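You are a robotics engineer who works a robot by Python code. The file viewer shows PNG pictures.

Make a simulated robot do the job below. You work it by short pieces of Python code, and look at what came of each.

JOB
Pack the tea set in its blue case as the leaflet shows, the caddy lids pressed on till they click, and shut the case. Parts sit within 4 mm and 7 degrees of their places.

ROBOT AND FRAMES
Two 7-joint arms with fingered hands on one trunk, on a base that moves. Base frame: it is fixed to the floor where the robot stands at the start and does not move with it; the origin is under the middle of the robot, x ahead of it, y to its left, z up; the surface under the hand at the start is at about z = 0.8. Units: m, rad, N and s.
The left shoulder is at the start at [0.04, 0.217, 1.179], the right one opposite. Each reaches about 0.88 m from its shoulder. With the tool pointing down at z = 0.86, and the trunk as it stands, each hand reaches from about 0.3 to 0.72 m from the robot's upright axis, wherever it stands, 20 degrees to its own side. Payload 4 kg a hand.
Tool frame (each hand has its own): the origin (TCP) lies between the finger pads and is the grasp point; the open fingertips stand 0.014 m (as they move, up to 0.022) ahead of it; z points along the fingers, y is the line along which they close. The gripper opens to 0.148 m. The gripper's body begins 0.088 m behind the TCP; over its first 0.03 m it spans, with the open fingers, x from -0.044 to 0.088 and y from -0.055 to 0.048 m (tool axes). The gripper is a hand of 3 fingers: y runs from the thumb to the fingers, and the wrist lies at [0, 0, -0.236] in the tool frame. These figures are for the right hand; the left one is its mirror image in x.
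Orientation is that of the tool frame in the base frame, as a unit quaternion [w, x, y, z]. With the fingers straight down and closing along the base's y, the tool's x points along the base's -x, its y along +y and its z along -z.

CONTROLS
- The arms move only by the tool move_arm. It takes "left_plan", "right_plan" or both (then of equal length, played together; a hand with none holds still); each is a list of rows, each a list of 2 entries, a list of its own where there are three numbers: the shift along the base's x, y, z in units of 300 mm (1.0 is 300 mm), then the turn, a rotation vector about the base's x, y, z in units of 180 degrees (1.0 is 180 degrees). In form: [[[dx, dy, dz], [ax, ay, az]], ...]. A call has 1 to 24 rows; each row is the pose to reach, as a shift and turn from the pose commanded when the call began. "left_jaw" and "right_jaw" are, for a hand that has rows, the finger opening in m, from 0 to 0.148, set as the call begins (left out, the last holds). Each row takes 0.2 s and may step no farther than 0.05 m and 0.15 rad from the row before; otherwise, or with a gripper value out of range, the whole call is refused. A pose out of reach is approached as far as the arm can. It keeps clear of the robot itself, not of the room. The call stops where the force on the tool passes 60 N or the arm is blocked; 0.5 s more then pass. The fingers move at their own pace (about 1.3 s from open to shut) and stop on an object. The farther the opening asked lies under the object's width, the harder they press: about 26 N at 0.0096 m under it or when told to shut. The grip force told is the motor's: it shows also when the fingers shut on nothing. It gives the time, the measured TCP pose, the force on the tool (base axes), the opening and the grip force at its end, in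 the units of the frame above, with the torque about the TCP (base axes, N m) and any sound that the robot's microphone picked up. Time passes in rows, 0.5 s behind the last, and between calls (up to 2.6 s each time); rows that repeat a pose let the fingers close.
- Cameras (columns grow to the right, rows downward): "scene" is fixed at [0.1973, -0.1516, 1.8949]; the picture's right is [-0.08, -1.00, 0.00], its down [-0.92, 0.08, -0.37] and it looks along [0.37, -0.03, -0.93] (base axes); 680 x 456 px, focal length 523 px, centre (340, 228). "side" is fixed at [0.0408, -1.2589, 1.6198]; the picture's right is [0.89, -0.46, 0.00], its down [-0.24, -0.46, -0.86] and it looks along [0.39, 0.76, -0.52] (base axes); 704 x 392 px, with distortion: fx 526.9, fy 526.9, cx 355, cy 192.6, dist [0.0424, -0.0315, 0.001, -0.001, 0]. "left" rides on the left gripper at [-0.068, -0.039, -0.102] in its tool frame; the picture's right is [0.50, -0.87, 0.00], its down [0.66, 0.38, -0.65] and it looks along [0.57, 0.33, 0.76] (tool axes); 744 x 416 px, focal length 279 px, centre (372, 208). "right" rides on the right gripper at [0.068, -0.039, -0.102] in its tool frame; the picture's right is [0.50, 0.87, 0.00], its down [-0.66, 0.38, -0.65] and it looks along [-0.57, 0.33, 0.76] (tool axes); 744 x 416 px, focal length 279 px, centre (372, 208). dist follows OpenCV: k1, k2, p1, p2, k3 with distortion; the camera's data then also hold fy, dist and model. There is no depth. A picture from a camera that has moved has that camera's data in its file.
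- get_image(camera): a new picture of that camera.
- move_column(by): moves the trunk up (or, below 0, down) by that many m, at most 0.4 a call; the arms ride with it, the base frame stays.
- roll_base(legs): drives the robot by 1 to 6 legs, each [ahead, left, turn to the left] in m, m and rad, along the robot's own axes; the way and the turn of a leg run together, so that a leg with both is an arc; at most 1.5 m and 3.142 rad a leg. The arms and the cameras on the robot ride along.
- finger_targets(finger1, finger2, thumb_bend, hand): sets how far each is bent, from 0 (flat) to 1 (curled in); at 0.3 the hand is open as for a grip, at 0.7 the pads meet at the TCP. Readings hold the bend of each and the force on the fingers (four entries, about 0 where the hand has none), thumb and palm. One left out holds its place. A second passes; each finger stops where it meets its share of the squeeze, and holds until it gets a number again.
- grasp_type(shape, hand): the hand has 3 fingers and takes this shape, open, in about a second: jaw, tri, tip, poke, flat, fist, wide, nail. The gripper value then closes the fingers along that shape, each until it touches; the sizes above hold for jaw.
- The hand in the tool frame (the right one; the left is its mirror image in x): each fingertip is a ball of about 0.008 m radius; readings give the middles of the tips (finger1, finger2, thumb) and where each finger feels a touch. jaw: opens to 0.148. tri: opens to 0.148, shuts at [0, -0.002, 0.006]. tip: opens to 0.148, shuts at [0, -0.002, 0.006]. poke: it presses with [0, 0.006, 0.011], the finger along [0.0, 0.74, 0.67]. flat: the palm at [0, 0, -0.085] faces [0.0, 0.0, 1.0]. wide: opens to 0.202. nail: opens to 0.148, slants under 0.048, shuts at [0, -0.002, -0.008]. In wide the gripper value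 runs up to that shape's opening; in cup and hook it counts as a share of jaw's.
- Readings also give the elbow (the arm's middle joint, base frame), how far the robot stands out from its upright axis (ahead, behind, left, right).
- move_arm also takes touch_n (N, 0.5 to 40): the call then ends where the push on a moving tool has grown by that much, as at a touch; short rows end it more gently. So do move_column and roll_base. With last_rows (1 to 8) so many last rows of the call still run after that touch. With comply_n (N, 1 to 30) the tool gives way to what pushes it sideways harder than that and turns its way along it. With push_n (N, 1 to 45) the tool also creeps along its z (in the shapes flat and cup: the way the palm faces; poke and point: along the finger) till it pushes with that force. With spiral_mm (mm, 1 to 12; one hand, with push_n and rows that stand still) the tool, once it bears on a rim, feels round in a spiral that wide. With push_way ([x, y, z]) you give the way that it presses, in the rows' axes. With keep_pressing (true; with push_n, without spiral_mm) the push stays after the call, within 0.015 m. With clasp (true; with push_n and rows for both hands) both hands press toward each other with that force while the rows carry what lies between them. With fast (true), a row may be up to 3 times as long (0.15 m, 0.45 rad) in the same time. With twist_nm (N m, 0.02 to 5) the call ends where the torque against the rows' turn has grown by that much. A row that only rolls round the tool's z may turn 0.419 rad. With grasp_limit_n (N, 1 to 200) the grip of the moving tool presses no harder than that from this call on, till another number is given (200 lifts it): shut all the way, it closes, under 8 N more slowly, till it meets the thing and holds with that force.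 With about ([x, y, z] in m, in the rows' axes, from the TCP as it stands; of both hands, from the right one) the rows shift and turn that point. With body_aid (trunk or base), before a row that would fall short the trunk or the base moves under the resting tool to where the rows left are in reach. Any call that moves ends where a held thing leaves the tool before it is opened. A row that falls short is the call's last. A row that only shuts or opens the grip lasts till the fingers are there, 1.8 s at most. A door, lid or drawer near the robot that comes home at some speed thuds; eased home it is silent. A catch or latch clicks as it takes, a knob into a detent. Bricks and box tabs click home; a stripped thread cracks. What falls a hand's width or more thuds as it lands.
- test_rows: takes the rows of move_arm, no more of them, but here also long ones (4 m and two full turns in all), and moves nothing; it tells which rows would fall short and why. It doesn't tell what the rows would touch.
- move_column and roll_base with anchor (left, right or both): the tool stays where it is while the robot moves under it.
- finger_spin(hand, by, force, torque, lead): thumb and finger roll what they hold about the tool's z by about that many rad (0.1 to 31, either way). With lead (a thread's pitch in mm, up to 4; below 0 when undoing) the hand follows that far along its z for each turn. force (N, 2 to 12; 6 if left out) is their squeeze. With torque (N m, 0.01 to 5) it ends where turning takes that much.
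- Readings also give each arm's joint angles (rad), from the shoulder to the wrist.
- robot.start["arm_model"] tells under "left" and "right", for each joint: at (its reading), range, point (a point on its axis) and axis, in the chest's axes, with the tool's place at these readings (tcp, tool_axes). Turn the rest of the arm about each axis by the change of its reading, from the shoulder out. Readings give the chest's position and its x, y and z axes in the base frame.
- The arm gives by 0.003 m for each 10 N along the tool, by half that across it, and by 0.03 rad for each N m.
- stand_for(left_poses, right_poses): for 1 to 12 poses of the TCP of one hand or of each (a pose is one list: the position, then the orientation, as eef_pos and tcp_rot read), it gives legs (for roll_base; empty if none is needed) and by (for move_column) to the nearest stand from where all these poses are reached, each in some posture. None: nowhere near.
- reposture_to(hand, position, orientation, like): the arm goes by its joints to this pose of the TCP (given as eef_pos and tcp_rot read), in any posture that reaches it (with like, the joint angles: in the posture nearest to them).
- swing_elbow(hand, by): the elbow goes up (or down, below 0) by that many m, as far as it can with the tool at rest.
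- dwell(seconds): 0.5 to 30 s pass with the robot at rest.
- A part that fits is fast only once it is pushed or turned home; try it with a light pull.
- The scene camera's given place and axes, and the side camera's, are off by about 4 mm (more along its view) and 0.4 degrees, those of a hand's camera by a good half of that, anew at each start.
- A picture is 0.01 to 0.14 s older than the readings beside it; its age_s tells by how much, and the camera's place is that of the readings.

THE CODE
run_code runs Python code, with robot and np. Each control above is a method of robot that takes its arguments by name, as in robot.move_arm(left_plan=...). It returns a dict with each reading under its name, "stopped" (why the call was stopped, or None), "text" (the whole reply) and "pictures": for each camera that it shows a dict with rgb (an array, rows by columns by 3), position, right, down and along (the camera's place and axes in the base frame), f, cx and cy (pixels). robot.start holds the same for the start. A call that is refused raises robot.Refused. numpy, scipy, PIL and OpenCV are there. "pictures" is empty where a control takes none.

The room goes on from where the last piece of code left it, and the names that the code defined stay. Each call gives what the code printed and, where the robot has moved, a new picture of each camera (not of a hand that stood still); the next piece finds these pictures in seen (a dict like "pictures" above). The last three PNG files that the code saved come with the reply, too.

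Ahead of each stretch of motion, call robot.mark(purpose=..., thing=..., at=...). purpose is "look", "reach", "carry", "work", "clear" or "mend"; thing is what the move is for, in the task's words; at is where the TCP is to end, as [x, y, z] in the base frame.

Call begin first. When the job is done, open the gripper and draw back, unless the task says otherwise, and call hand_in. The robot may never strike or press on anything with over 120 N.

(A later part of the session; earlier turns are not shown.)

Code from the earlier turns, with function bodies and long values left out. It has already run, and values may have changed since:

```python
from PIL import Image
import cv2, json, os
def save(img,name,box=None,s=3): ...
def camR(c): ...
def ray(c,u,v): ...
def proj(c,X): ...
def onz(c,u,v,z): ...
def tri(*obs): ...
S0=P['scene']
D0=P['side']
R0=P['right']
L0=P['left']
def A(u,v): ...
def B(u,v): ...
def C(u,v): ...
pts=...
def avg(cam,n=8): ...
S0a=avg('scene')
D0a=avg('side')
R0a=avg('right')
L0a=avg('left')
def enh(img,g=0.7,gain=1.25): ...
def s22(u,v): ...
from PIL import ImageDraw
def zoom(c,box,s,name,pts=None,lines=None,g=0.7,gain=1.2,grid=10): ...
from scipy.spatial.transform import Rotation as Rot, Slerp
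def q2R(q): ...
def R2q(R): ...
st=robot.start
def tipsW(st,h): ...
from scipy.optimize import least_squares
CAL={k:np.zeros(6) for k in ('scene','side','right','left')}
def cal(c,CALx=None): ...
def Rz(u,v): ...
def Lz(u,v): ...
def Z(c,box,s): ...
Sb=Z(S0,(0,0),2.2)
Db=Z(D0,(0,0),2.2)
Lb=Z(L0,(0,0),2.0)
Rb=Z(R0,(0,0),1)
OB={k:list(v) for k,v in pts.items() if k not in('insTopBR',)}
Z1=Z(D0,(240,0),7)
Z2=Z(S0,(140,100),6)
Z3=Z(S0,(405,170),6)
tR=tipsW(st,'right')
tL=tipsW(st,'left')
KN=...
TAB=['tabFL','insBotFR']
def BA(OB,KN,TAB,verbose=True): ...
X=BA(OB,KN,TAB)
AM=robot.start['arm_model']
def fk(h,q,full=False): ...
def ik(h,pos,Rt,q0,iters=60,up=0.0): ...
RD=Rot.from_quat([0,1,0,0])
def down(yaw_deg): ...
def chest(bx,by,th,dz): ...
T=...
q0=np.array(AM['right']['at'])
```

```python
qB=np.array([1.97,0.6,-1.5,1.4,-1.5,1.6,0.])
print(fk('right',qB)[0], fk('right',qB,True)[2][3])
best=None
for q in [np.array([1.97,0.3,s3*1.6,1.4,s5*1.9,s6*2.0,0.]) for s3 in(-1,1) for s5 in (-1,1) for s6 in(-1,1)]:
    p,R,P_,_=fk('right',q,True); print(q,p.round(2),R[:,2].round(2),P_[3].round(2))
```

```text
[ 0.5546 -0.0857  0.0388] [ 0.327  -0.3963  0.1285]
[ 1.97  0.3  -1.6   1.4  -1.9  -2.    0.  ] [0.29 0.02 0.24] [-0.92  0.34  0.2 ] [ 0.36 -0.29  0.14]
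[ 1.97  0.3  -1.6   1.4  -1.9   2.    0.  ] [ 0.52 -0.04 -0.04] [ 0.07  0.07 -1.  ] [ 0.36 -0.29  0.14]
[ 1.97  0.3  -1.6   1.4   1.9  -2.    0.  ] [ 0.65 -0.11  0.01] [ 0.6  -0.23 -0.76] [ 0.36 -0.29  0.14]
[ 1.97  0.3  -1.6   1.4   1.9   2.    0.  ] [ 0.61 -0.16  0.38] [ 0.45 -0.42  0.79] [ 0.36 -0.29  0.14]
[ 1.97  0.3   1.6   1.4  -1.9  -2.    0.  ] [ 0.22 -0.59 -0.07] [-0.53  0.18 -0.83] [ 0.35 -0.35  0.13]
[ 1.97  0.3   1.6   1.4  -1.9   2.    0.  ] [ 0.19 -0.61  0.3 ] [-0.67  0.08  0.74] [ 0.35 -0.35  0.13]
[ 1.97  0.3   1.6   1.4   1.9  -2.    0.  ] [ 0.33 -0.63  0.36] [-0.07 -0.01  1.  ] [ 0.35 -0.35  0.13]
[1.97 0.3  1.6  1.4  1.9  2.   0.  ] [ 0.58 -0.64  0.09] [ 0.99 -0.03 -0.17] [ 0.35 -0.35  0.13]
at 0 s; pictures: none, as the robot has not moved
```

```python
qB=np.array([1.97,0.4,-1.6,1.4,-1.9,1.8,1.5])
import copy
AMs=copy.deepcopy(AM); AM['right']['range'][6]=[-9,9]
for (bx,by,th,dz) in [(0,0,0,0),(0,-0.06,15,0),(-0.003,-0.09,25,0),(-0.003,-0.09,35,0),(-0.003,-0.09,35,0.1),(0.0,-0.05,48,0)]:
    c,Rc=chest(bx,by,th,dz); print('stand',bx,by,th,dz,'shoulder',c+Rc.apply([.035,-.215,0]))
    for n,p in T.items():
        q,e,er,el=ik('right',Rc.inv().apply(np.array(p)-c),(Rc.inv()*down(0)).as_matrix(),qB,up=0.3)
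        print('  ',n,q.round(2),round(e*1000,1),round(er,3),(c+Rc.apply(el)).round(2))
AM=copy.deepcopy(AMs)
```

```text
stand 0 0 0 0 shoulder [ 0.0438 -0.2163  1.179 ]
   stack [ 1.74  0.19 -1.92  1.72 -1.86  1.46  2.62] 0.0 0.0 [ 0.4  -0.26  1.23]
   caddyslot [ 1.61  0.68 -2.01  1.38 -1.85  1.38  1.85] 0.0 0.0 [ 0.34 -0.43  1.18]
   potslot [ 1.54  0.79 -1.96  0.72 -1.72  1.54  1.01] 0.0 0.0 [ 0.32 -0.46  1.16]
   pot [ 1.48 -0.37 -2.49  0.15 -1.07  1.42  1.64] 86.1 0.176 [ 0.38 -0.07  1.13]
   inf [ 1.45 -0.18 -1.95  0.11 -1.63  1.49  1.42] 80.5 0.165 [ 0.39 -0.12  1.13]
   knob [ 1.59  1.04 -2.11  2.3  -2.32  1.4   2.5 ] 0.0 0.0 [ 0.25 -0.52  1.17]
   gold1 [ 1.55  0.28 -2.06  2.14 -2.25  1.38  3.1 ] 0.0 0.0 [ 0.4  -0.29  1.16]
   gold2 [ 1.56  0.71 -2.12  2.31 -2.36  1.39  2.87] 0.0 0.0 [ 0.34 -0.43  1.16]
   green [ 1.67  1.46 -2.01  1.86 -2.08  1.49  1.55] 0.0 0.0 [ 0.11 -0.58  1.18]
   cup1 [ 1.57 -0.06 -1.93  1.93 -2.12  1.46  3.16] 0.0 0.0 [ 0.41 -0.17  1.17]
   cup2 [ 1.37 -0.4  -1.57  0.41 -2.23  1.69  1.88] 13.2 0.032 [ 0.36 -0.05  1.12]
   farcup [ 1.43  0.39 -1.79  0.14 -1.82  1.66  0.82] 8.4 0.021 [ 0.39 -0.33  1.13]
   coaster [ 1.51  0.06 -1.87  0.6  -1.83  1.61  1.61] 0.0 0.0 [ 0.41 -0.21  1.15]
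   lidtop [ 1.8   0.28 -2.23  0.09 -1.55  1.9   0.73] 69.6 0.183 [ 0.4  -0.3   1.25]
stand 0 -0.06 15 0 shoulder [ 0.0983 -0.2576  1.179 ]
   stack [ 1.74  0.36 -1.92  1.83 -1.92  1.49  2.83] 0.0 0.0 [ 0.46 -0.27  1.23]
   caddyslot [ 1.64  0.99 -2.02  1.68 -1.97  1.39  2.12] 0.0 0.0 [ 0.39 -0.48  1.18]
   potslot [ 1.68  1.25 -2.05  1.26 -1.84  1.46  1.39] 0.0 0.0 [ 0.32 -0.55  1.18]
   pot [ 1.44 -0.19 -1.93  0.1  -1.67  1.52  1.67] 64.3 0.136 [ 0.41 -0.07  1.13]
   inf [ 1.48  0.11 -1.94  0.36 -1.69  1.48  1.65] 50.6 0.118 [ 0.45 -0.17  1.14]
   knob [ 1.53  1.2  -2.13  2.5  -2.5   1.47  2.79] 0.0 0.0 [ 0.33 -0.54  1.16]
   gold1 [ 1.52  0.38 -2.04  2.21 -2.32  1.44  3.32] 0.0 0.0 [ 0.46 -0.27  1.15]
   gold2 [ 1.56  0.78 -2.19  2.46 -2.49  1.41  3.21] 0.0 0.0 [ 0.43 -0.42  1.16]
   green [ 1.46  1.82 -1.84  2.13 -2.18  1.48  1.74] 0.0 0.0 [ 0.13 -0.62  1.18]
   cup1 [ 1.57  0.03 -1.93  1.93 -2.12  1.46  3.33] 0.0 0.0 [ 0.45 -0.15  1.17]
   cup2 [ 1.42 -0.27 -1.74  0.37 -2.01  1.66  1.98] 0.0 0.0 [ 0.39 -0.05  1.12]
   farcup [ 1.58  0.96 -1.99  1.   -1.76  1.46  1.41] 0.0 0.0 [ 0.4  -0.47  1.17]
   coaster [ 1.57  0.41 -1.93  1.04 -1.82  1.51  1.99] 0.0 0.0 [ 0.46 -0.28  1.17]
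   lidtop [ 1.82  0.49 -2.13  0.05 -1.83  2.09  0.66] 31.2 0.081 [ 0.45 -0.32  1.25]
stand -0.003 -0.09 25 0 shoulder [ 0.1281 -0.2675  1.179 ]
   stack [ 1.73  0.51 -1.92  1.9  -1.96  1.51  2.93] 0.0 0.0 [ 0.49 -0.27  1.23]
   caddyslot [ 1.63  1.2  -2.    1.81 -2.05  1.42  2.22] 0.0 0.0 [ 0.41 -0.5   1.18]
   potslot [ 1.7   1.52 -2.    1.44 -1.97  1.52  1.47] 0.0 0.0 [ 0.32 -0.58  1.17]
   pot [ 1.44 -0.02 -1.76  0.17 -1.87  1.54  1.74] 46.3 0.117 [ 0.44 -0.08  1.13]
   inf [ 1.43  0.14 -1.75  0.08 -1.86  1.6   1.47] 32.3 0.082 [ 0.47 -0.13  1.13]
   knob [ 1.5   1.33 -2.15  2.51 -2.52  1.45  2.88] 18.1 0.027 [ 0.38 -0.54  1.16]
   gold1 [ 1.51  0.48 -2.04  2.26 -2.36  1.46  3.44] 0.0 0.0 [ 0.49 -0.26  1.15]
   gold2 [ 1.53  0.88 -2.2   2.51 -2.55  1.45  3.34] 5.3 0.008 [ 0.47 -0.4   1.15]
   green [ 1.35  2.03 -1.83  2.23 -2.17  1.37  1.85] 0.0 0.0 [ 0.15 -0.63  1.2 ]
   cup1 [ 1.56  0.15 -1.92  1.96 -2.15  1.48  3.42] 0.0 0.0 [ 0.47 -0.14  1.17]
   cup2 [ 1.47 -0.02 -1.82  0.67 -1.91  1.6   2.22] 0.0 0.0 [ 0.44 -0.08  1.14]
   farcup [ 1.63  1.22 -2.02  1.22 -1.82  1.44  1.56] 0.0 0.0 [ 0.41 -0.51  1.18]
   coaster [ 1.6   0.62 -1.94  1.22 -1.85  1.48  2.14] 0.0 0.0 [ 0.49 -0.31  1.18]
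   lidtop [ 1.86  0.66 -2.08  0.05 -2.    2.18  0.61] 12.3 0.032 [ 0.48 -0.33  1.25]
stand -0.003 -0.09 35 0 shoulder [ 0.1569 -0.2421  1.179 ]
   stack [ 1.74  0.74 -1.93  2.06 -2.02  1.55  3.03] 0.0 0.0 [ 0.52 -0.26  1.22]
   caddyslot [ 1.57  1.49 -1.93  1.92 -2.12  1.47  2.21] 0.0 0.0 [ 0.41 -0.5   1.17]
   potslot [ 1.64  1.8  -1.9   1.5  -2.03  1.56  1.43] 0.0 0.0 [ 0.32 -0.57  1.17]
   pot [ 1.44  0.21 -1.71  0.26 -1.93  1.62  1.75] 23.5 0.055 [ 0.48 -0.07  1.13]
   inf [ 1.43  0.39 -1.71  0.21 -1.91  1.65  1.5 ] 9.8 0.024 [ 0.5  -0.14  1.13]
   knob [ 1.49  1.62 -2.21  2.51 -2.52  1.39  2.81] 35.7 0.051 [ 0.37 -0.54  1.16]
   gold1 [ 1.52  0.65 -2.1   2.39 -2.45  1.46  3.59] 0.0 0.0 [ 0.52 -0.23  1.15]
   gold2 [ 1.46  1.11 -2.19  2.51 -2.58  1.44  3.31] 29.7 0.043 [ 0.49 -0.4   1.14]
   green [ 1.24  2.28 -1.89  2.23 -2.08  1.17  1.84] 0.0 0.0 [ 0.16 -0.6   1.24]
   cup1 [ 1.55  0.33 -1.92  2.1  -2.21  1.51  3.54] 0.0 0.0 [ 0.5  -0.11  1.16]
   cup2 [ 1.51  0.3  -1.87  1.04 -1.89  1.52  2.47] 0.0 0.0 [ 0.49 -0.1   1.15]
   farcup [ 1.68  1.51 -2.03  1.33 -1.9   1.47  1.56] 0.0 0.0 [ 0.41 -0.51  1.17]
   coaster [ 1.63  0.91 -1.97  1.42 -1.9   1.46  2.25] 0.0 0.0 [ 0.51 -0.32  1.18]
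   lidtop [ 2.05  1.   -2.14  0.39 -2.1   2.18  0.75] 0.0 0.0 [ 0.49 -0.37  1.27]
stand -0.003 -0.09 35 0.1 shoulder [ 0.1569 -0.2421  1.279 ]
   stack [ 1.52  0.71 -1.97  1.98 -2.19  1.41  3.1 ] 0.0 0.0 [ 0.52 -0.25  1.26]
   caddyslot [ 1.34  1.36 -2.01  1.77 -2.08  1.1   2.37] 0.0 0.0 [ 0.44 -0.47  1.24]
   potslot [ 1.45  1.64 -2.15  1.36 -1.67  1.05  1.55] 0.0 0.0 [ 0.36 -0.54  1.26]
   pot [ 1.29  0.15 -1.82  0.12 -1.7   1.4   1.75] 41.2 0.075 [ 0.46 -0.06  1.17]
   inf [ 1.26  0.31 -1.65  0.04 -1.82  1.45  1.48] 28.4 0.047 [ 0.48 -0.11  1.17]
   knob [-0.01  1.39 -0.97  2.42 -2.86  1.36  2.94] 1.9 0.015 [ 0.37 -0.52  1.19]
   gold1 [ 1.34  0.58 -2.24  2.18 -2.6   1.28  3.67] 0.0 0.0 [ 0.51 -0.21  1.19]
   gold2 [ 1.19  1.01 -2.24  2.38 -2.86  1.33  3.47] 2.0 0.015 [ 0.49 -0.37  1.19]
   green [ 1.14  2.01 -2.2   2.08 -2.21  0.71  2.24] 0.0 0.0 [ 0.25 -0.6   1.32]
   cup1 [ 1.36  0.29 -2.04  1.94 -2.36  1.38  3.57] 0.0 0.0 [ 0.49 -0.11  1.2 ]
   cup2 [ 1.31  0.22 -1.81  0.81 -1.95  1.4   2.41] 0.0 0.0 [ 0.47 -0.08  1.18]
   farcup [ 1.39  1.36 -2.11  1.17 -1.58  1.07  1.61] 0.0 0.0 [ 0.44 -0.48  1.25]
   coaster [ 1.4   0.84 -1.92  1.28 -1.9   1.27  2.28] 0.0 0.0 [ 0.51 -0.3   1.23]
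   lidtop [ 1.89  1.15 -2.07  0.67 -1.94  1.89  1.07] 0.0 0.0 [ 0.48 -0.41  1.32]
stand 0.0 -0.05 48 0 shoulder [ 0.1901 -0.1622  1.179 ]
   stack [ 1.73  1.19 -1.91  2.34 -2.16  1.67  3.05] 0.0 0.0 [ 0.54 -0.26  1.2 ]
   caddyslot [ 1.44  1.93 -1.86  1.98 -2.09  1.39  2.08] 0.0 0.0 [ 0.38 -0.47  1.19]
   potslot [ 1.64  2.15 -1.86  1.38 -2.04  1.6   1.18] 0.0 0.0 [ 0.31 -0.51  1.16]
   pot [ 1.51  0.74 -1.87  0.8  -1.81  1.55  1.99] 0.0 0.0 [ 0.55 -0.1   1.15]
   inf [ 1.53  0.99 -1.93  0.87 -1.76  1.5   1.81] 0.0 0.0 [ 0.56 -0.19  1.16]
   knob [ 1.28  2.17 -2.22  2.51 -2.52  1.11  2.61] 34.6 0.041 [ 0.3  -0.51  1.22]
   gold1 [ 1.46  1.02 -2.17  2.51 -2.58  1.47  3.61] 27.3 0.04 [ 0.55 -0.21  1.14]
   gold2 [ 1.35  1.66 -2.26  2.51 -2.64  1.25  3.11] 59.2 0.071 [ 0.45 -0.42  1.16]
   green [ 0.72  2.36 -2.17  2.05 -1.27  0.31  1.52] 0.0 0.0 [ 0.28 -0.47  1.35]
   cup1 [ 1.52  0.65 -1.97  2.41 -2.38  1.57  3.75] 0.0 0.0 [ 0.54 -0.07  1.16]
   cup2 [ 1.56  0.78 -1.91  1.5  -1.97  1.45  2.72] 0.0 0.0 [ 0.55 -0.11  1.17]
   farcup [ 1.69  1.9  -1.95  1.31 -1.99  1.55  1.36] 0.0 0.0 [ 0.39 -0.47  1.16]
   coaster [ 1.66  1.38 -1.96  1.67 -2.02  1.51  2.25] 0.0 0.0 [ 0.52 -0.33  1.18]
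   lidtop [-0.48  1.8   0.64  0.5  -2.45  2.3   0.61] 0.0 0.0 [ 0.5  -0.35  1.26]
at 0 s; pictures: none, as the robot has not moved
```

```python
ST=dict(robot.start); LOG=[]; PICS={}
def upd(r,show=True):
    global ST
    ST.update({k:v for k,v in r.items() if k not in('pictures','text')}); LOG.append({k:v for k,v in r.items() if k!='pictures'})
    if show: rep(r)
    return r
def yawof(R): x=R.apply([0,1,0]); return np.degrees(np.arctan2(-x[0],x[1]))
def rep(r,h='right'):
    R=q2R(ST[h+'_tcp_rot'])
    print('t',ST['time_s'],'stopped:',r.get('stopped'),'| pos',np.array(ST[h+'_eef_pos']),'yaw %.1f'%yawof(R),'z',R.apply([0,0,1]).round(3),'F',ST[h+'_wrist_force'],'M',ST[h+'_moment'],'gap',ST[h+'_finger_gap'],'grip',ST[h+'_grasp_force'],'ff',ST[h+'_finger forces'])
    print('   q',np.round(ST[h+'_joint angles'],2),'tips',ST[h+'_fingertips'])
    keys=set(k for k in r if k not in('pictures','text','stopped'))
    ex=[l for l in r.get('text','').split('\n') if l.split(':')[0] not in robot.start]
    if ex: print('   >>',' | '.join(ex))
def cur(h='right'): return np.array(ST[h+'_eef_pos'],float),q2R(ST[h+'_tcp_rot'])
def path(wps,h='right',v=0.045,w=0.14,v0=0.5,v1=0.3,rad=0.04,start=None,acc=0.3):
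    """wps: list of (pos,Rot or None[,corner radius]); returns list of poses, one per row"""
    p0,R0_=start or cur(h); Pn=[np.array(p0)];Rn=[R0_];rr=[0]
    for wp in wps:
        Pn.append(np.array(wp[0],float)); Rn.append(wp[1] if wp[1] is not None else Rn[-1]); rr.append(wp[2] if len(wp)>2 else rad)
    def at(i,f): return Pn[i]+(Pn[i+1]-Pn[i])*f, Rot.from_rotvec((Rn[i+1]*Rn[i].inv()).as_rotvec()*f)*Rn[i]
    n=len(Pn)-1; Ls=[max(np.linalg.norm(Pn[i+1]-Pn[i]),1e-6) for i in range(n)]
    fa=[0 if i==0 else min(rr[i]/Ls[i],.5 if i<n-1 else .8) for i in range(n)]; fb=[0 if i==n-1 else min(rr[i+1]/Ls[i],.5 if i>0 else .8) for i in range(n)]
    D=[]
    for i in range(n):
        for f in np.linspace(fa[i],1-fb[i],40): D.append(at(i,f))
        if i<n-1:
            a,Ra=at(i,1-fb[i]); b,Rb_=at(i+1,fa[i+1]); c,Rc=Pn[i+1],Rn[i+1]
            ra=(Ra*Rc.inv()).as_rotvec(); rb=(Rb_*Rc.inv()).as_rotvec()
            for s in np.linspace(0,1,22)[1:-1]: D.append(((1-s)**2*a+2*s*(1-s)*c+s*s*b,Rot.from_rotvec((1-s)**2*ra+s*s*rb)*Rc))
    cst=np.r_[0,np.cumsum([max(np.linalg.norm(D[i+1][0]-D[i][0])/v,(D[i+1][1]*D[i][1].inv()).magnitude()/w)+1e-9 for i in range(len(D)-1)])]
    tot=cst[-1]; s=np.linspace(0,tot,400); sp=np.minimum(1,np.minimum(np.sqrt((v0*.6)**2+2*acc*s),np.sqrt((v1*.6)**2+2*acc*(tot-s))))
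    tt=np.r_[0,np.cumsum(np.diff(s)/(0.5*(sp[1:]+sp[:-1])))]; N=max(1,int(np.ceil(tt[-1])))
    ss=np.interp(np.arange(1,N+1)/N*tt[-1],tt,s); sl=Slerp(cst,Rot.concatenate([d[1] for d in D])); PP=np.array([d[0] for d in D])
    return [(np.array([np.interp(x,cst,PP[:,k]) for k in range(3)]),sl(min(x,tot))) for x in ss]
def rows(poses,h='right',start=None):
    p0,R0_=start or cur(h)
    return [[((p-p0)/0.3).tolist(),((R*R0_.inv()).as_rotvec()/np.pi).tolist()] for p,R in poses]
def go(wps,h='right',jaw=None,hold=0,test=False,pk={},**kw):
    ps=path(wps,h,**pk); ps+= [ps[-1]]*hold
    if test:
        ps2=ps if len(ps)<=24 else [ps[int(i)] for i in np.linspace(0,len(ps)-1,24)]
        r=robot.test_rows(**{h+'_plan':rows(ps2,h)}); print(len(ps),'rows;',r['text']); return r
    nch=int(np.ceil(len(ps)/24)); sz=int(np.ceil(len(ps)/nch)); st_=cur(h)
    for i in range(nch):
        ch=ps[i*sz:(i+1)*sz]; a={h+'_plan':rows(ch,h,st_)}; st_=ch[-1]
        if jaw is not None and i==0: a[h+'_jaw']=jaw
        r=upd(robot.move_arm(**a,**kw),False)
        if r.get('stopped'): break
    rep(r,h); return r
def snap(cam,key=None,n=6):
    c=avg(cam,n); c['name']=cam; c['st']=dict(ST)
    if key: PICS[key]=c
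    return c
PICS.update(S0=S0a,D0=D0a,R0=R0a,L0=L0a)
for c in (S0a,D0a,R0a,L0a): c['st']=dict(robot.start)
CAMT=np.array([0.068,-0.039,-0.102])
def peekpose(cx,cy,cz,tilt,yaw=5):
    R=Rot.from_euler('z',yaw,degrees=True)*Rot.from_euler('y',-tilt,degrees=True)*down(150)
    return np.array([cx,cy,cz])-R.apply(CAMT),R
pp,Rp=peekpose(0.815,-0.42,1.28,28); print(pp,Rp.apply([0,0,1]),Rp.apply(CAMT))
c,Rc=chest(-0.002,-0.06,17,0)
qpk,e,er,el=ik('right',Rc.inv().apply(pp-c),(Rc.inv()*Rp).as_matrix(),np.array([1.9,0.7,-2,0.8,-1.9,1.6,-2.]),up=0.1); print(qpk,e,er,c+Rc.apply(el))
WT=np.array([[.101,.058,-.012],[-.101,.058,-.012],[0,-.117,-.012]])
for f in np.linspace(0,1,11):
    p,R,P_,_=fk('right',q0+(qpk-q0)*f,True); print(round(f,1),(c+Rc.apply(p)).round(3),Rc.apply(R[:,2]).round(2),'elbow',(c+Rc.apply(P_[3])).round(2),[(c+Rc.apply(p+R@t)).round(2) for t in WT])
for uv in [(372,150),(420,150),(465,147),(515,140)]: print(onz(cal(D0),*s22(*uv),1.0))
print(onz(cal(D0),*s22(378,248),.8),onz(cal(D0),*s22(522,222),.8))
```

```text
[ 0.7937 -0.4216  1.1531] [ 0.4677  0.0409 -0.8829] [0.0213 0.0016 0.1269]
[ 2.0146  0.808  -1.9236  0.5902 -1.8295  1.5783 -1.5537] 2.482534153247273e-16 4.557546000768661e-16 [ 0.414  -0.4146  1.2894]
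0.0 [ 0.472 -0.274  1.143] [ 0.01  0.   -1.  ] elbow [ 0.27 -0.47  1.43] [array([ 0.36, -0.25,  1.15]), array([ 0.55, -0.19,  1.16]), array([ 0.51, -0.39,  1.15])]
0.1 [ 0.507 -0.36   1.165] [ 0.14  0.12 -0.98] elbow [ 0.23 -0.52  1.39] [array([ 0.39, -0.34,  1.16]), array([ 0.58, -0.27,  1.2 ]), array([ 0.55, -0.47,  1.17])]
0.2 [ 0.526 -0.441  1.157] [ 0.25  0.23 -0.94] elbow [ 0.2  -0.57  1.35] [array([ 0.41, -0.43,  1.14]), array([ 0.59, -0.35,  1.21]), array([ 0.57, -0.55,  1.16])]
0.3 [ 0.541 -0.5    1.121] [ 0.32  0.31 -0.9 ] elbow [ 0.19 -0.59  1.29] [array([ 0.43, -0.5 ,  1.09]), array([ 0.58, -0.41,  1.18]), array([ 0.6 , -0.6 ,  1.12])]
0.4 [ 0.562 -0.527  1.069] [ 0.34  0.39 -0.86] elbow [ 0.2  -0.6   1.23] [array([ 0.45, -0.55,  1.03]), array([ 0.58, -0.43,  1.13]), array([ 0.64, -0.62,  1.07])]
0.5 [ 0.592 -0.524  1.017] [ 0.34  0.44 -0.83] elbow [ 0.24 -0.6   1.19] [array([ 0.5 , -0.57,  0.97]), array([ 0.58, -0.43,  1.08]), array([ 0.69, -0.59,  1.03])]
0.6 [ 0.632 -0.497  0.98 ] [ 0.31  0.47 -0.83] elbow [ 0.28 -0.57  1.16] [array([ 0.56, -0.57,  0.93]), array([ 0.59, -0.4 ,  1.03]), array([ 0.74, -0.54,  1.01])]
0.7 [ 0.676 -0.462  0.97 ] [ 0.29  0.45 -0.85] elbow [ 0.33 -0.54  1.16] [array([ 0.63, -0.56,  0.92]), array([ 0.6 , -0.38,  1.  ]), array([ 0.78, -0.47,  1.02])]
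0.8 [ 0.722 -0.433  0.992] [ 0.3   0.37 -0.88] elbow [ 0.37 -0.5   1.18] [array([ 0.72, -0.54,  0.96]), array([ 0.62, -0.37,  1.  ]), array([ 0.82, -0.4 ,  1.05])]
0.9 [ 0.764 -0.418  1.052] [ 0.35  0.23 -0.91] elbow [ 0.4  -0.46  1.23] [array([ 0.8 , -0.53,  1.05]), array([ 0.65, -0.39,  1.03]), array([ 0.83, -0.34,  1.11])]
1.0 [ 0.794 -0.422  1.153] [ 0.47  0.04 -0.88] elbow [ 0.41 -0.41  1.29] [array([ 0.85, -0.52,  1.19]), array([ 0.69, -0.43,  1.11]), array([ 0.83, -0.32,  1.19])]
[0.3007 0.7063 1.    ]
[0.3705 0.6726 1.    ]
[0.44   0.6562 1.    ]
[0.5242 0.6565 1.    ]
[0.2902 0.7862 0.8   ] [0.5533 0.7946 0.8   ]
at 0 s; pictures: none, as the robot has not moved
```

```python
go([((0.62,-0.40,0.9),down(40))],test=True)
go([((0.46,-0.08,1.1),down(40)),((0.46,-0.08,0.93),down(40))],test=True)
go([((0.68,-0.25,0.9),down(40))],test=True)
go([((0.33,0.40,1.15),down(25))],h='left',test=True)
# intermediate reposture candidates
for tp,yw,tl in [((0.55,-0.40,1.22),100,10),((0.52,-0.38,1.25),80,10),((0.58,-0.42,1.25),110,15)]:
    Rm=Rot.from_euler('y',-tl,degrees=True)*down(yw)
    qm,e,er,el=ik('right',Rc.inv().apply(np.array(tp)-c),(Rc.inv()*Rm).as_matrix(),np.array([2.2,1.0,-2,1.4,-1.9,1.9,0.]),up=0.1); print(qm,e,er,c+Rc.apply(el))
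    for f in np.linspace(0,1,6):
        p,R,P_,_=fk('right',q0+(qm-q0)*f,True); print('  ',round(f,1),(c+Rc.apply(p)).round(3),Rc.apply(R[:,2]).round(2),'elbow',(c+Rc.apply(P_[3])).round(2))
```

```text
10 rows; right hand would fall short: row 9, 10 (row 9: joint 1, 2 at its end (1 is at the shoulder); short by 0.024 m and 0.052 rad; another posture of the arm reaches the last pose; with body_aid the robot looks for a place from which the rows are in reach)
right fingertips at the last pose, as now bent (base frame): [[0.538, -0.413, 0.897], [0.647, -0.322, 0.897], [0.671, -0.462, 0.897]]
12 rows; right hand would fall short: row 6, 7, 8, 9, 10, 11, 12 (row 6: joint 1, 2 at its end (1 is at the shoulder); short by 0.006 m and 0.017 rad; another posture of the arm reaches the last pose; with body_aid the robot looks for a place from which the rows are in reach)
right fingertips at the last pose, as now bent (base frame): [[0.378, -0.093, 0.927], [0.487, -0.002, 0.927], [0.511, -0.142, 0.927]]
11 rows; right hand would fall short: row 7, 8, 9, 10, 11 (row 7: joint 1, 2 at its end (1 is at the shoulder); short by 0.005 m and 0.0 rad; another posture of the arm reaches the last pose; with body_aid the robot looks for a place from which the rows are in reach)
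right fingertips at the last pose, as now bent (base frame): [[0.598, -0.263, 0.897], [0.707, -0.172, 0.897], [0.731, -0.312, 0.897]]
12 rows; every row is in reach
left fingertips at the last pose, as now bent (base frame): [[0.377, 0.469, 1.146], [0.248, 0.409, 1.145], [0.364, 0.327, 1.146]]
[ 2.5878  1.1375 -2.0934  1.5257 -2.1961  2.3843 -0.4521] 1.716587549445839e-16 3.3320223993357916e-16 [ 0.2975 -0.5296  1.3238]
   0.0 [ 0.472 -0.274  1.143] [ 0.01  0.   -1.  ] elbow [ 0.27 -0.47  1.43]
   0.2 [ 0.46  -0.425  1.164] [ 0.14  0.12 -0.98] elbow [ 0.17 -0.56  1.36]
   0.4 [ 0.454 -0.474  1.108] [ 0.14  0.31 -0.94] elbow [ 0.16 -0.61  1.26]
   0.6 [ 0.49  -0.436  1.073] [ 0.07  0.41 -0.91] elbow [ 0.22 -0.6   1.19]
   0.8 [ 0.535 -0.39   1.111] [ 0.05  0.29 -0.96] elbow [ 0.29 -0.57  1.22]
   1.0 [ 0.55 -0.4   1.22] [ 0.17 -0.   -0.98] elbow [ 0.3  -0.53  1.32]
[ 2.6527  1.1124 -2.0607  1.5839 -2.2287  2.5178 -0.106 ] 8.886119947416683e-17 4.1089068247636246e-16 [ 0.29   -0.5269  1.3381]
   0.0 [ 0.472 -0.274  1.143] [ 0.01  0.   -1.  ] elbow [ 0.27 -0.47  1.43]
   0.2 [ 0.454 -0.422  1.165] [ 0.13  0.12 -0.98] elbow [ 0.17 -0.56  1.36]
   0.4 [ 0.445 -0.464  1.114] [ 0.12  0.32 -0.94] elbow [ 0.16 -0.61  1.25]
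   0.6 [ 0.479 -0.422  1.089] [ 0.04  0.41 -0.91] elbow [ 0.22 -0.6   1.19]
   0.8 [ 0.517 -0.374  1.137] [ 0.03  0.29 -0.96] elbow [ 0.29 -0.56  1.23]
   1.0 [ 0.52 -0.38  1.25] [ 0.17  0.   -0.98] elbow [ 0.29 -0.53  1.34]
[ 2.5929  1.0975 -2.0804  1.3772 -2.2222  2.3354 -0.7173] 1.9675159943996247e-16 4.190619119115698e-16 [ 0.3007 -0.5209  1.3355]
   0.0 [ 0.472 -0.274  1.143] [ 0.01  0.   -1.  ] elbow [ 0.27 -0.47  1.43]
   0.2 [ 0.47  -0.431  1.168] [ 0.17  0.13 -0.98] elbow [ 0.17 -0.56  1.36]
   0.4 [ 0.47  -0.486  1.112] [ 0.19  0.32 -0.93] elbow [ 0.16 -0.61  1.25]
   0.6 [ 0.515 -0.45   1.077] [ 0.13  0.41 -0.9 ] elbow [ 0.23 -0.6   1.19]
   0.8 [ 0.567 -0.405  1.123] [ 0.12  0.3  -0.95] elbow [ 0.3  -0.56  1.23]
   1.0 [ 0.58 -0.42  1.25] [ 0.26 -0.   -0.97] elbow [ 0.3  -0.52  1.34]
at 0 s; pictures: scene, side
```

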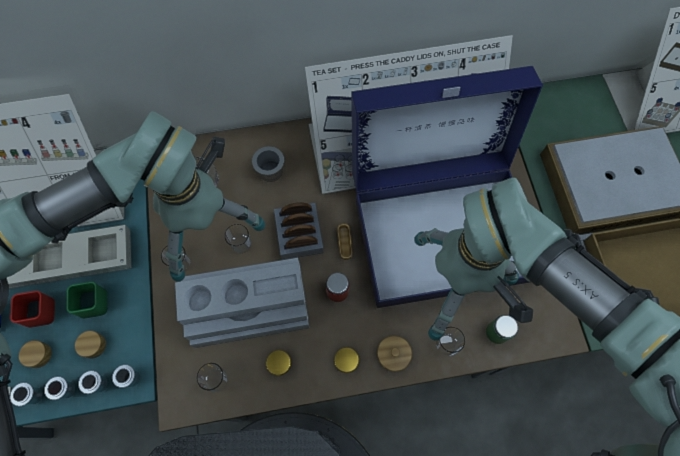

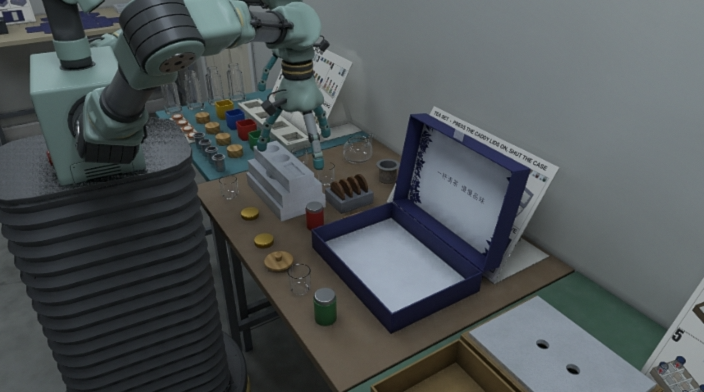

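```python
Sc=cal(S0)
ol=np.array([onz(Sc,*s22(*uv),1.055)[:2] for uv in [(330,1000),(355,978),(400,958),(550,948),(655,941),(700,947),(720,970),(745,1000)]])-[-0.004,0]
print(ol,np.linalg.norm(ol,axis=1))
e1=onz(Sc,*s22(350,948),.8);e2=onz(Sc,*s22(1300,772),.8); tn=np.array([e1[1]-e2[1],e2[0]-e1[0]]); tn/=np.linalg.norm(tn); print(tn,tn@e1[:2],tn@e2[:2])
def base_leg(x,y,th_deg):
    bx,by,bh=ST['robot x, y, heading']; d=np.radians(th_deg)-bh
    dl=np.array([[np.cos(bh),np.sin(bh)],[-np.sin(bh),np.cos(bh)]])@[x-bx,y-by]
    M=np.array([[np.sin(d)/d,-(1-np.cos(d))/d],[(1-np.cos(d))/d,np.sin(d)/d]]) if abs(d)>1e-4 else np.eye(2)
    v=np.linalg.solve(M,dl); return [float(v[0]),float(v[1]),float(d)]
robot.mark(purpose='clear',thing='left hand, out of the way of the tea set',at=[0.40,0.33,1.15])
r=go([((0.40,0.33,1.15),down(20))],h='left')
snap('left','L1'); snap('scene','S1')
print(base_leg(-0.007,-0.06,17))
```

```text
[[ 0.1979  0.1233]
 [ 0.21    0.1073]
 [ 0.2199  0.0777]
 [ 0.2173 -0.0228]
 [ 0.2155 -0.0936]
 [ 0.2091 -0.1236]
 [ 0.1935 -0.1359]
 [ 0.1737 -0.151 ]] [0.2331 0.2358 0.2332 0.2185 0.2349 0.2429 0.2365 0.2301]
[0.9962 0.0871] 0.2504575678015116 0.2504575678015116
t 3.5 stopped: None | pos [0.399  0.3328 1.1519] yaw 20.0 z [-0.004 -0.003 -1.   ] F [-0.7, -0.9, -0.3] M [0.01, 0.01, 0.0] gap 0.1479 grip 0.1 ff [0.0, 0.0, 0.1, 0.0, 0.1, 0.0]
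   q [ 2.27  1.04 -1.8   1.9  -1.95  2.3  -1.19] tips [[-0.071, 0.0415, 0.0059], [0.0711, 0.0407, 0.0062], [-0.0004, -0.0822, 0.006]]
   >> left joints allow a turn about the tool's z of: [1.745, -4.538]
[-0.01184946761954911, -0.058915591071869194, 0.29670597283903605]
at 4 s; pictures: scene, left, side
```

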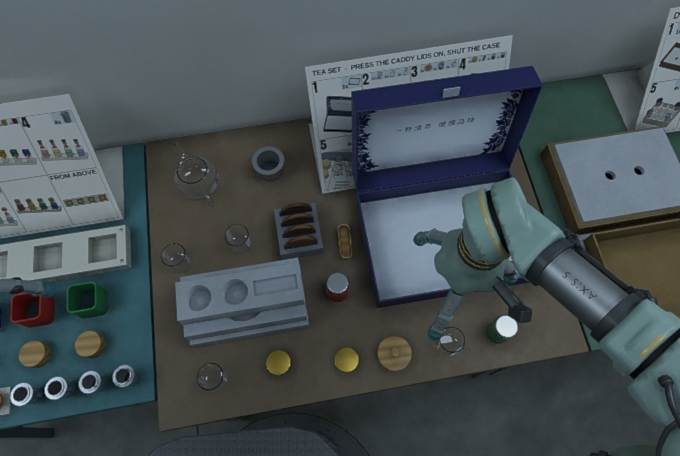

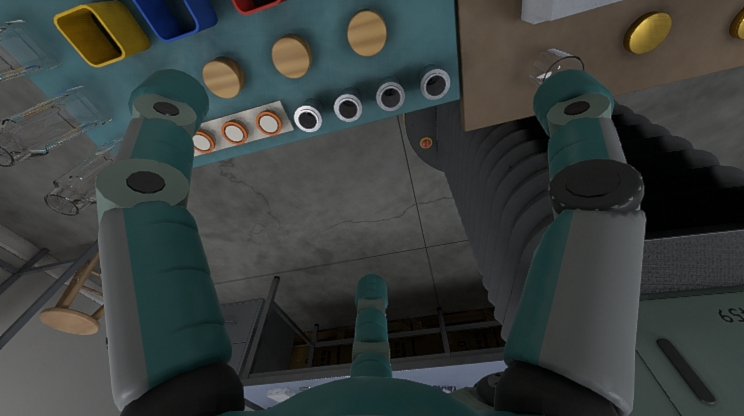

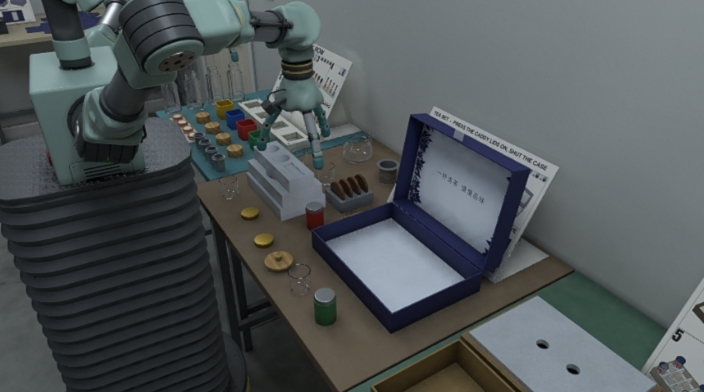

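```python
robot.mark(purpose='look',thing='leaflet behind the open lid',at=[0.79,-0.42,1.1])
r=upd(robot.roll_base(legs=[base_leg(-0.007,-0.06,17)])); print(ST['robot x, y, heading'],ST['chest position'],ST['chest axes'])
snap('right','R1')
def chest_now(): return np.array(ST['chest position']),Rot.from_matrix(np.array(ST['chest axes']).T)
def ikw(p,R,q0=None,up=0.1):
    c,Rc=chest_now(); q,e,er,el=ik('right',Rc.inv().apply(np.array(p)-c),(Rc.inv()*R).as_matrix(),ST['right_joint angles'] if q0 is None else q0,up=up); return q,e,er,c+Rc.apply(el)
Rm=Rot.from_euler('y',-12,degrees=True)*down(105); tp=(0.56,-0.38,1.21)
qm,e,er,el=ikw(tp,Rm,np.array([2.3,1.0,-2,1.4,-1.9,2.1,-0.5]),up=0.0); print(qm,e,er,el)
c,Rc=chest_now(); qn=np.array(ST['right_joint angles'])
for f in np.linspace(0,1,9):
    p,R,P_,_=fk('right',qn+(qm-qn)*f,True); print('  ',round(f,1),(c+Rc.apply(p)).round(3),Rc.apply(R[:,2]).round(2),'elbow',(c+Rc.apply(P_[3])).round(2))
```

```text
t 5.4 stopped: None | pos [ 0.4703 -0.2745  1.1365] yaw 16.8 z [-0.002  0.002 -1.   ] F [-0.5, 0.5, -0.2] M [-0.02, -0.02, 0.02] gap 0.1478 grip 0.2 ff [0.0, 0.0, 0.0, 0.1, 0.0, 0.1]
   q [-0.29  2.34  0.4   1.94 -1.34  1.58  1.66] tips [[0.0714, 0.0413, 0.0059], [-0.0709, 0.0406, 0.0059], [0.0001, -0.0821, 0.0063]]
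[-0.0022, -0.0565, 0.291] [0.0001, -0.0584, 1.1788] [[0.9574, 0.2886, -0.0032], [-0.2886, 0.9575, 0.0003], [0.0031, 0.0007, 1.0]]
[ 2.5485  1.1052 -2.0982  1.5444 -2.1048  2.236  -0.4053] 2.1544120232613906e-16 1.572849850621221e-16 [ 0.2985 -0.5215  1.3271]
   0.0 [ 0.465 -0.276  1.14 ] [ 0.  0. -1.] elbow [ 0.27 -0.47  1.42]
   0.1 [ 0.464 -0.378  1.164] [ 0.1   0.07 -0.99] elbow [ 0.2  -0.53  1.4 ]
   0.2 [ 0.451 -0.444  1.147] [ 0.15  0.19 -0.97] elbow [ 0.16 -0.58  1.34]
   0.4 [ 0.451 -0.466  1.109] [ 0.15  0.31 -0.94] elbow [ 0.15 -0.61  1.27]
   0.5 [ 0.469 -0.45   1.076] [ 0.12  0.4  -0.91] elbow [ 0.18 -0.61  1.21]
   0.6 [ 0.498 -0.414  1.066] [ 0.07  0.43 -0.9 ] elbow [ 0.23 -0.6   1.19]
   0.8 [ 0.528 -0.38   1.086] [ 0.05  0.36 -0.93] elbow [ 0.28 -0.57  1.21]
   0.9 [ 0.552 -0.365  1.134] [ 0.1   0.21 -0.97] elbow [ 0.31 -0.54  1.26]
   1.0 [ 0.56 -0.38  1.21] [ 0.21 -0.   -0.98] elbow [ 0.3  -0.52  1.33]
at 5 s; pictures: scene, right, left, side
```

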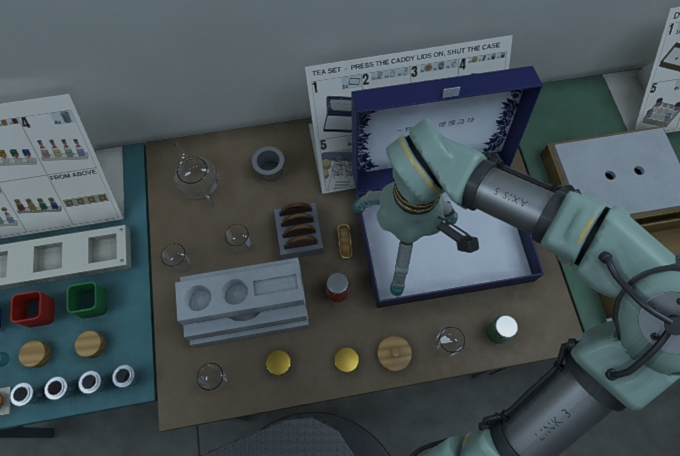

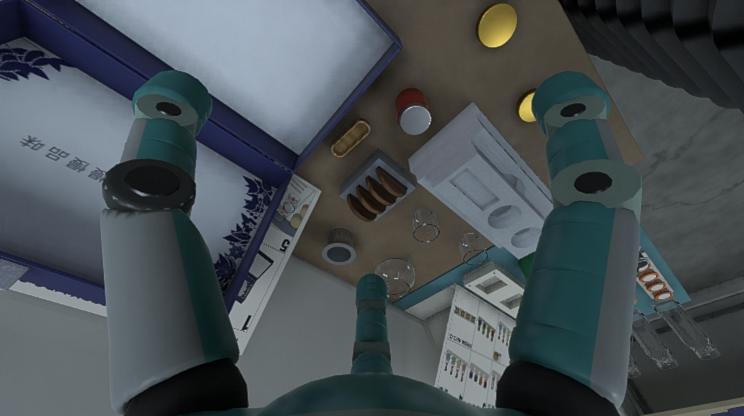

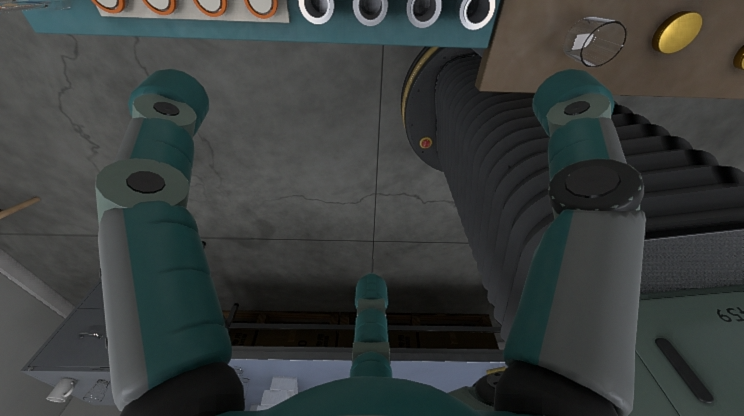

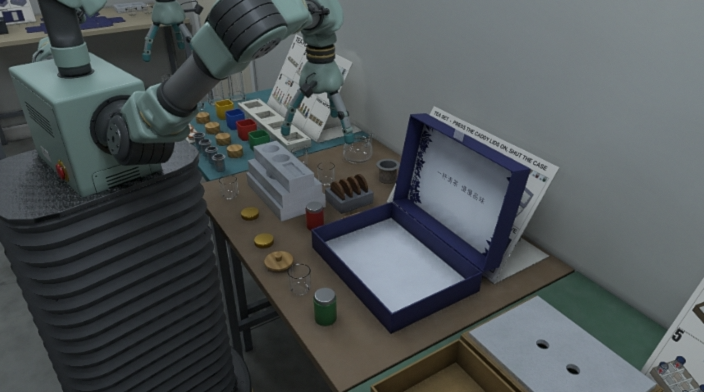

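```python
snap('scene','S2'); snap('side','D2')
for tp,yw,tl in [((0.52,-0.38,1.24),100,15),((0.54,-0.38,1.24),100,20),((0.56,-0.38,1.24),110,25),((0.54,-0.38,1.27),100,25)]:
  for j1 in (2.2,2.6):
    Rm=Rot.from_euler('y',-tl,degrees=True)*down(yw)
    qm,e,er,el=ikw(tp,Rm,np.array([j1,1.0,-1.8,1.6,-1.9,2.1,-0.5]),up=0.0)
    pa=np.array([c+Rc.apply(fk('right',qn+(qm-qn)*f)[0]) for f in np.linspace(0,1,21)])
    print(tp,yw,tl,qm.round(2),el.round(2),'min z',pa[:,2].min().round(3),'max x',pa[:,0].max().round(3))
```

```text
(0.52, -0.38, 1.24) 100 15 [ 2.58  1.17 -1.93  1.67 -2.28  2.47 -0.38] [ 0.28 -0.54  1.32] min z 1.094 max x 0.522
(0.52, -0.38, 1.24) 100 15 [ 2.58  1.17 -1.93  1.67 -2.28  2.47 -0.38] [ 0.28 -0.54  1.32] min z 1.094 max x 0.522
(0.54, -0.38, 1.24) 100 20 [ 2.56  1.18 -1.92  1.69 -2.26  2.34 -0.3 ] [ 0.28 -0.54  1.31] min z 1.095 max x 0.541
(0.54, -0.38, 1.24) 100 20 [ 2.57  1.18 -1.94  1.69 -2.25  2.33 -0.29] [ 0.28 -0.54  1.31] min z 1.094 max x 0.541
(0.56, -0.38, 1.24) 110 25 [ 2.53  1.2  -1.9   1.7  -2.26  2.22 -0.4 ] [ 0.29 -0.54  1.31] min z 1.096 max x 0.56
(0.56, -0.38, 1.24) 110 25 [ 2.57  1.19 -1.95  1.7  -2.23  2.19 -0.38] [ 0.28 -0.54  1.31] min z 1.094 max x 0.56
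(0.54, -0.38, 1.27) 100 25 [ 2.57  1.18 -1.84  1.69 -2.33  2.38 -0.32] [ 0.28 -0.54  1.32] min z 1.11 max x 0.543
(0.54, -0.38, 1.27) 100 25 [ 2.57  1.18 -1.85  1.69 -2.32  2.38 -0.32] [ 0.28 -0.54  1.32] min z 1.11 max x 0.543
at 5 s; pictures: none, as the robot has not moved
```

```python
Rm=Rot.from_euler('y',-24,degrees=True)*down(110); tp=(0.55,-0.38,1.25)
qm,e,er,el=ikw(tp,Rm,np.array([2.5,1.15,-1.9,1.7,-2.26,2.25,-0.4]),up=0.0); print(qm)
r=upd(robot.reposture_to(hand='right',position=list(tp),orientation=R2q(Rm),like=[float(x) for x in qm]))
snap('right','R2')
pp,Rp=peekpose(0.815,-0.42,1.27,28)
go([((0.72,-0.41,1.21),Rp),(pp,Rp)],test=True)
```

```text
[ 2.5613  1.1855 -1.9024  1.6948 -2.2678  2.2857 -0.4383]
t 12.4 stopped: None | pos [ 0.551  -0.38    1.2491] yaw 111.7 z [ 0.408  0.003 -0.913] F [0.0, 0.1, -0.5] M [0.02, 0.0, -0.01] gap 0.1478 grip 0.0 ff [0.0, 0.0, 0.0, 0.0, 0.0, 0.1]
   q [ 2.56  1.19 -1.87  1.71 -2.29  2.33 -0.45] tips [[0.0714, 0.0413, 0.0059], [-0.0709, 0.0406, 0.0059], [0.0001, -0.0821, 0.0063]]
10 rows; every row is in reach
right fingertips at the last pose, as now bent (base frame): [[0.838, -0.489, 1.158], [0.723, -0.428, 1.1], [0.825, -0.347, 1.158]]
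at 12 s; pictures: scene, right, side
```

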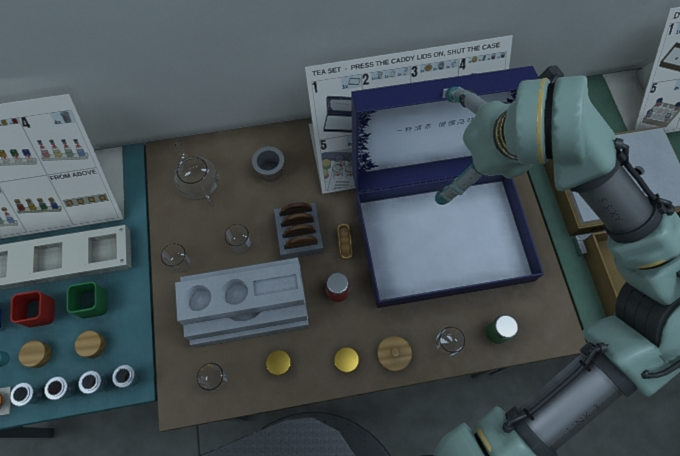

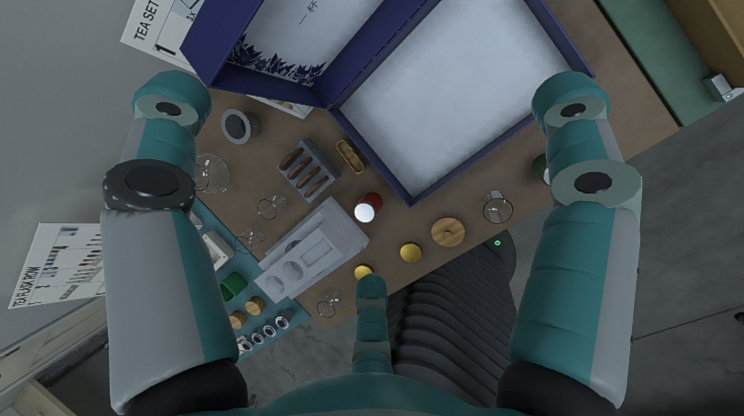

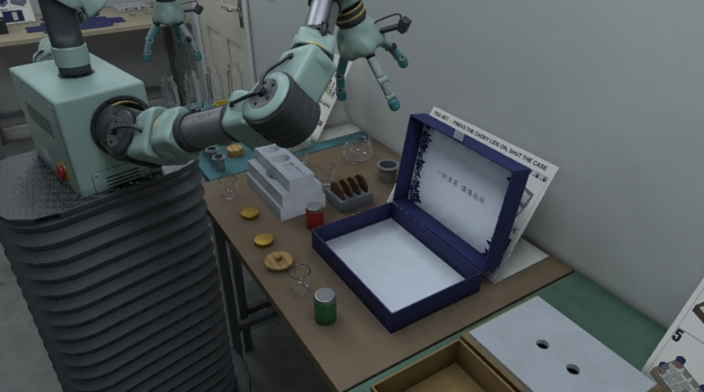

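```python
snap('scene','S3'); snap('side','D3')
yc=np.radians(4.4); nC=np.array([np.cos(yc),np.sin(yc),0]); tC=np.array([-np.sin(yc),np.cos(yc),0]); Zv=np.array([0,0,1.])
HL=np.array([0.6855,-0.2352,0.852])
def lid_dist(Pts,ang=100):
    a=np.radians(ang); e1=-nC*np.cos(a)+Zv*np.sin(a); e2=nC*np.sin(a)+Zv*np.cos(a)
    Q=np.stack([(Pts-HL)@e1,(Pts-HL)@e2,-(Pts-HL)@tC],1); lo=np.zeros(3); hi=np.array([.251,.054,.346])
    return np.linalg.norm(Q-np.clip(Q,lo,hi),axis=1)
LB=X['leafBL'];LT=X['leafTL'];LR=X['leafTR']
def leaf_dist(Pts):
    e1=(LT-LB)/np.linalg.norm(LT-LB); e2=(LR-LT)/np.linalg.norm(LR-LT); Q=np.stack([(Pts-LB)@e1,(Pts-LB)@e2,(Pts-LB)@np.cross(e1,e2)],1)
    return np.linalg.norm(Q-np.clip(Q,0,[.301,.418,0]),axis=1)
def handpts(r=0.082,zt=0.006):
    pts=[];rad=[]
    for a in np.radians([30,150,270]):
        for f in np.linspace(0,1,10):
            rr=0.033+(r-0.033)*f; pts.append([rr*np.cos(a),rr*np.sin(a),-0.085+(zt+0.085)*f]); rad.append(0.01)
    for a in np.linspace(0,2*np.pi,16):
        for z,rr in ((-0.09,.047),(-.11,.05),(-.14,.04),(-.18,.04),(-.236,.07),(-.27,.06)): pts.append([rr*np.cos(a),rr*np.sin(a),z]); rad.append(0.003)
    pts.append([0.074,-0.043,-0.11]); rad.append(0.02)
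    return np.array(pts),np.array(rad)
HP,HR=handpts(0.117,-0.012)
for cz in (1.27,1.23,1.21,1.19):
    pp,Rp=peekpose(0.79+0.176*(cz-1.088)+0.006,-0.42,cz,29)
    ps=path([(pp+[-0.012,0,0.10],Rp,0.06),(pp,Rp)])
    print(cz,pp,len(ps),min((lid_dist(p+R.apply(HP))-HR).min() for p,R in ps).round(3),min((leaf_dist(p+R.apply(HP))-HR).min() for p,R in ps).round(3),(lid_dist(pp+Rp.apply(HP))-HR).min().round(3))
pp,Rp=peekpose(0.79+0.176*(1.205-1.088)+0.006,-0.42,1.205,29)
go([(pp+[-0.012,0,0.10],Rp,0.06),(pp,Rp)],test=True)
```

```text
1.27 [ 0.809  -0.4214  1.1428] 10 0.03 0.112 0.03
1.23 [ 0.8019 -0.4214  1.1028] 10 0.023 0.077 0.023
1.21 [ 0.7984 -0.4214  1.0828] 10 0.019 0.061 0.019
1.19 [ 0.7949 -0.4214  1.0628] 10 0.015 0.049 0.015
10 rows; every row is in reach
right fingertips at the last pose, as now bent (base frame): [[0.841, -0.489, 1.094], [0.728, -0.427, 1.034], [0.829, -0.347, 1.093]]
at 12 s; pictures: scene, side
```

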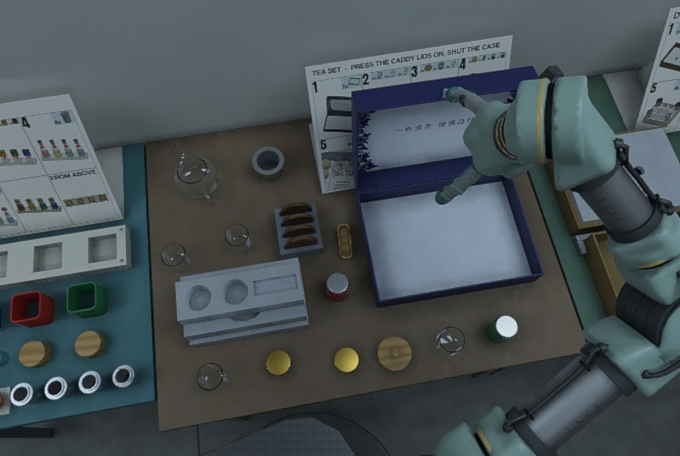

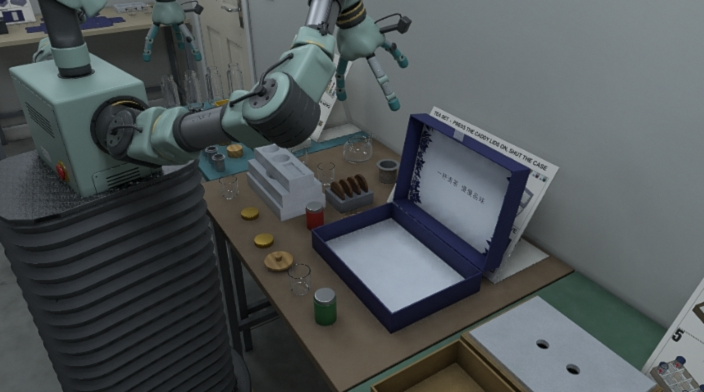

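```python
r=upd(robot.grasp_type(shape='wide',hand='right'))
r=go([(pp+[-0.015,0,0.11],Rp,0.05),(pp,Rp)],pk=dict(v=0.04,acc=0.2))
c=snap('right','R3',12)
def rect_leaf(c,s=3500):
    e1=(LT-LB); e2=(LR-LT); W=int(np.linalg.norm(e2)*s);H=int(np.linalg.norm(e1)*s)
    a,b=np.meshgrid(np.arange(W)/W,np.arange(H)/H); Pw=LT+a[...,None]*e2-b[...,None]*e1
    uv=proj(cal(c),Pw.reshape(-1,3)).reshape(H,W,2).astype(np.float32)
    return cv2.remap(c['rgb'].astype(np.float32),uv[...,0],uv[...,1],cv2.INTER_CUBIC)
save(enh(rect_leaf(c).clip(0,255),0.8,1.3),'a.png',None,1)
save(enh(c['rgb'][::-1,::-1],0.8,1.3),'b.png',None,2.2)
```

```text
t 13.3 stopped: None | pos [ 0.5509 -0.3799  1.2493] yaw 111.7 z [ 0.408  0.003 -0.913] F [0.1, -0.1, -0.6] M [-0.02, -0.03, 0.03] gap 0.2013 grip 0.1 ff [0.0, 0.0, 0.0, 0.1, 0.0, 0.1]
   q [ 2.56  1.19 -1.87  1.71 -2.29  2.33 -0.45] tips [[0.0947, 0.0549, -0.0124], [-0.0943, 0.0559, -0.012], [0.0004, -0.1091, -0.0137]]
t 16.9 stopped: None | pos [ 0.7973 -0.4219  1.077 ] yaw 158.2 z [ 0.481  0.039 -0.876] F [0.2, 0.2, 1.2] M [0.01, 0.0, 0.01] gap 0.2021 grip 0.0 ff [0.0, 0.0, 0.0, 0.0, 0.0, 0.1]
   q [ 1.85  0.92 -1.74  0.79 -1.95  1.45 -1.39] tips [[0.0947, 0.0549, -0.0124], [-0.0943, 0.0559, -0.012], [0.0004, -0.1091, -0.0137]]
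   >> right joints allow a turn about the tool's z of: [4.538, -1.571]
at 17 s; pictures: scene, right, side, a.png, b.png
```

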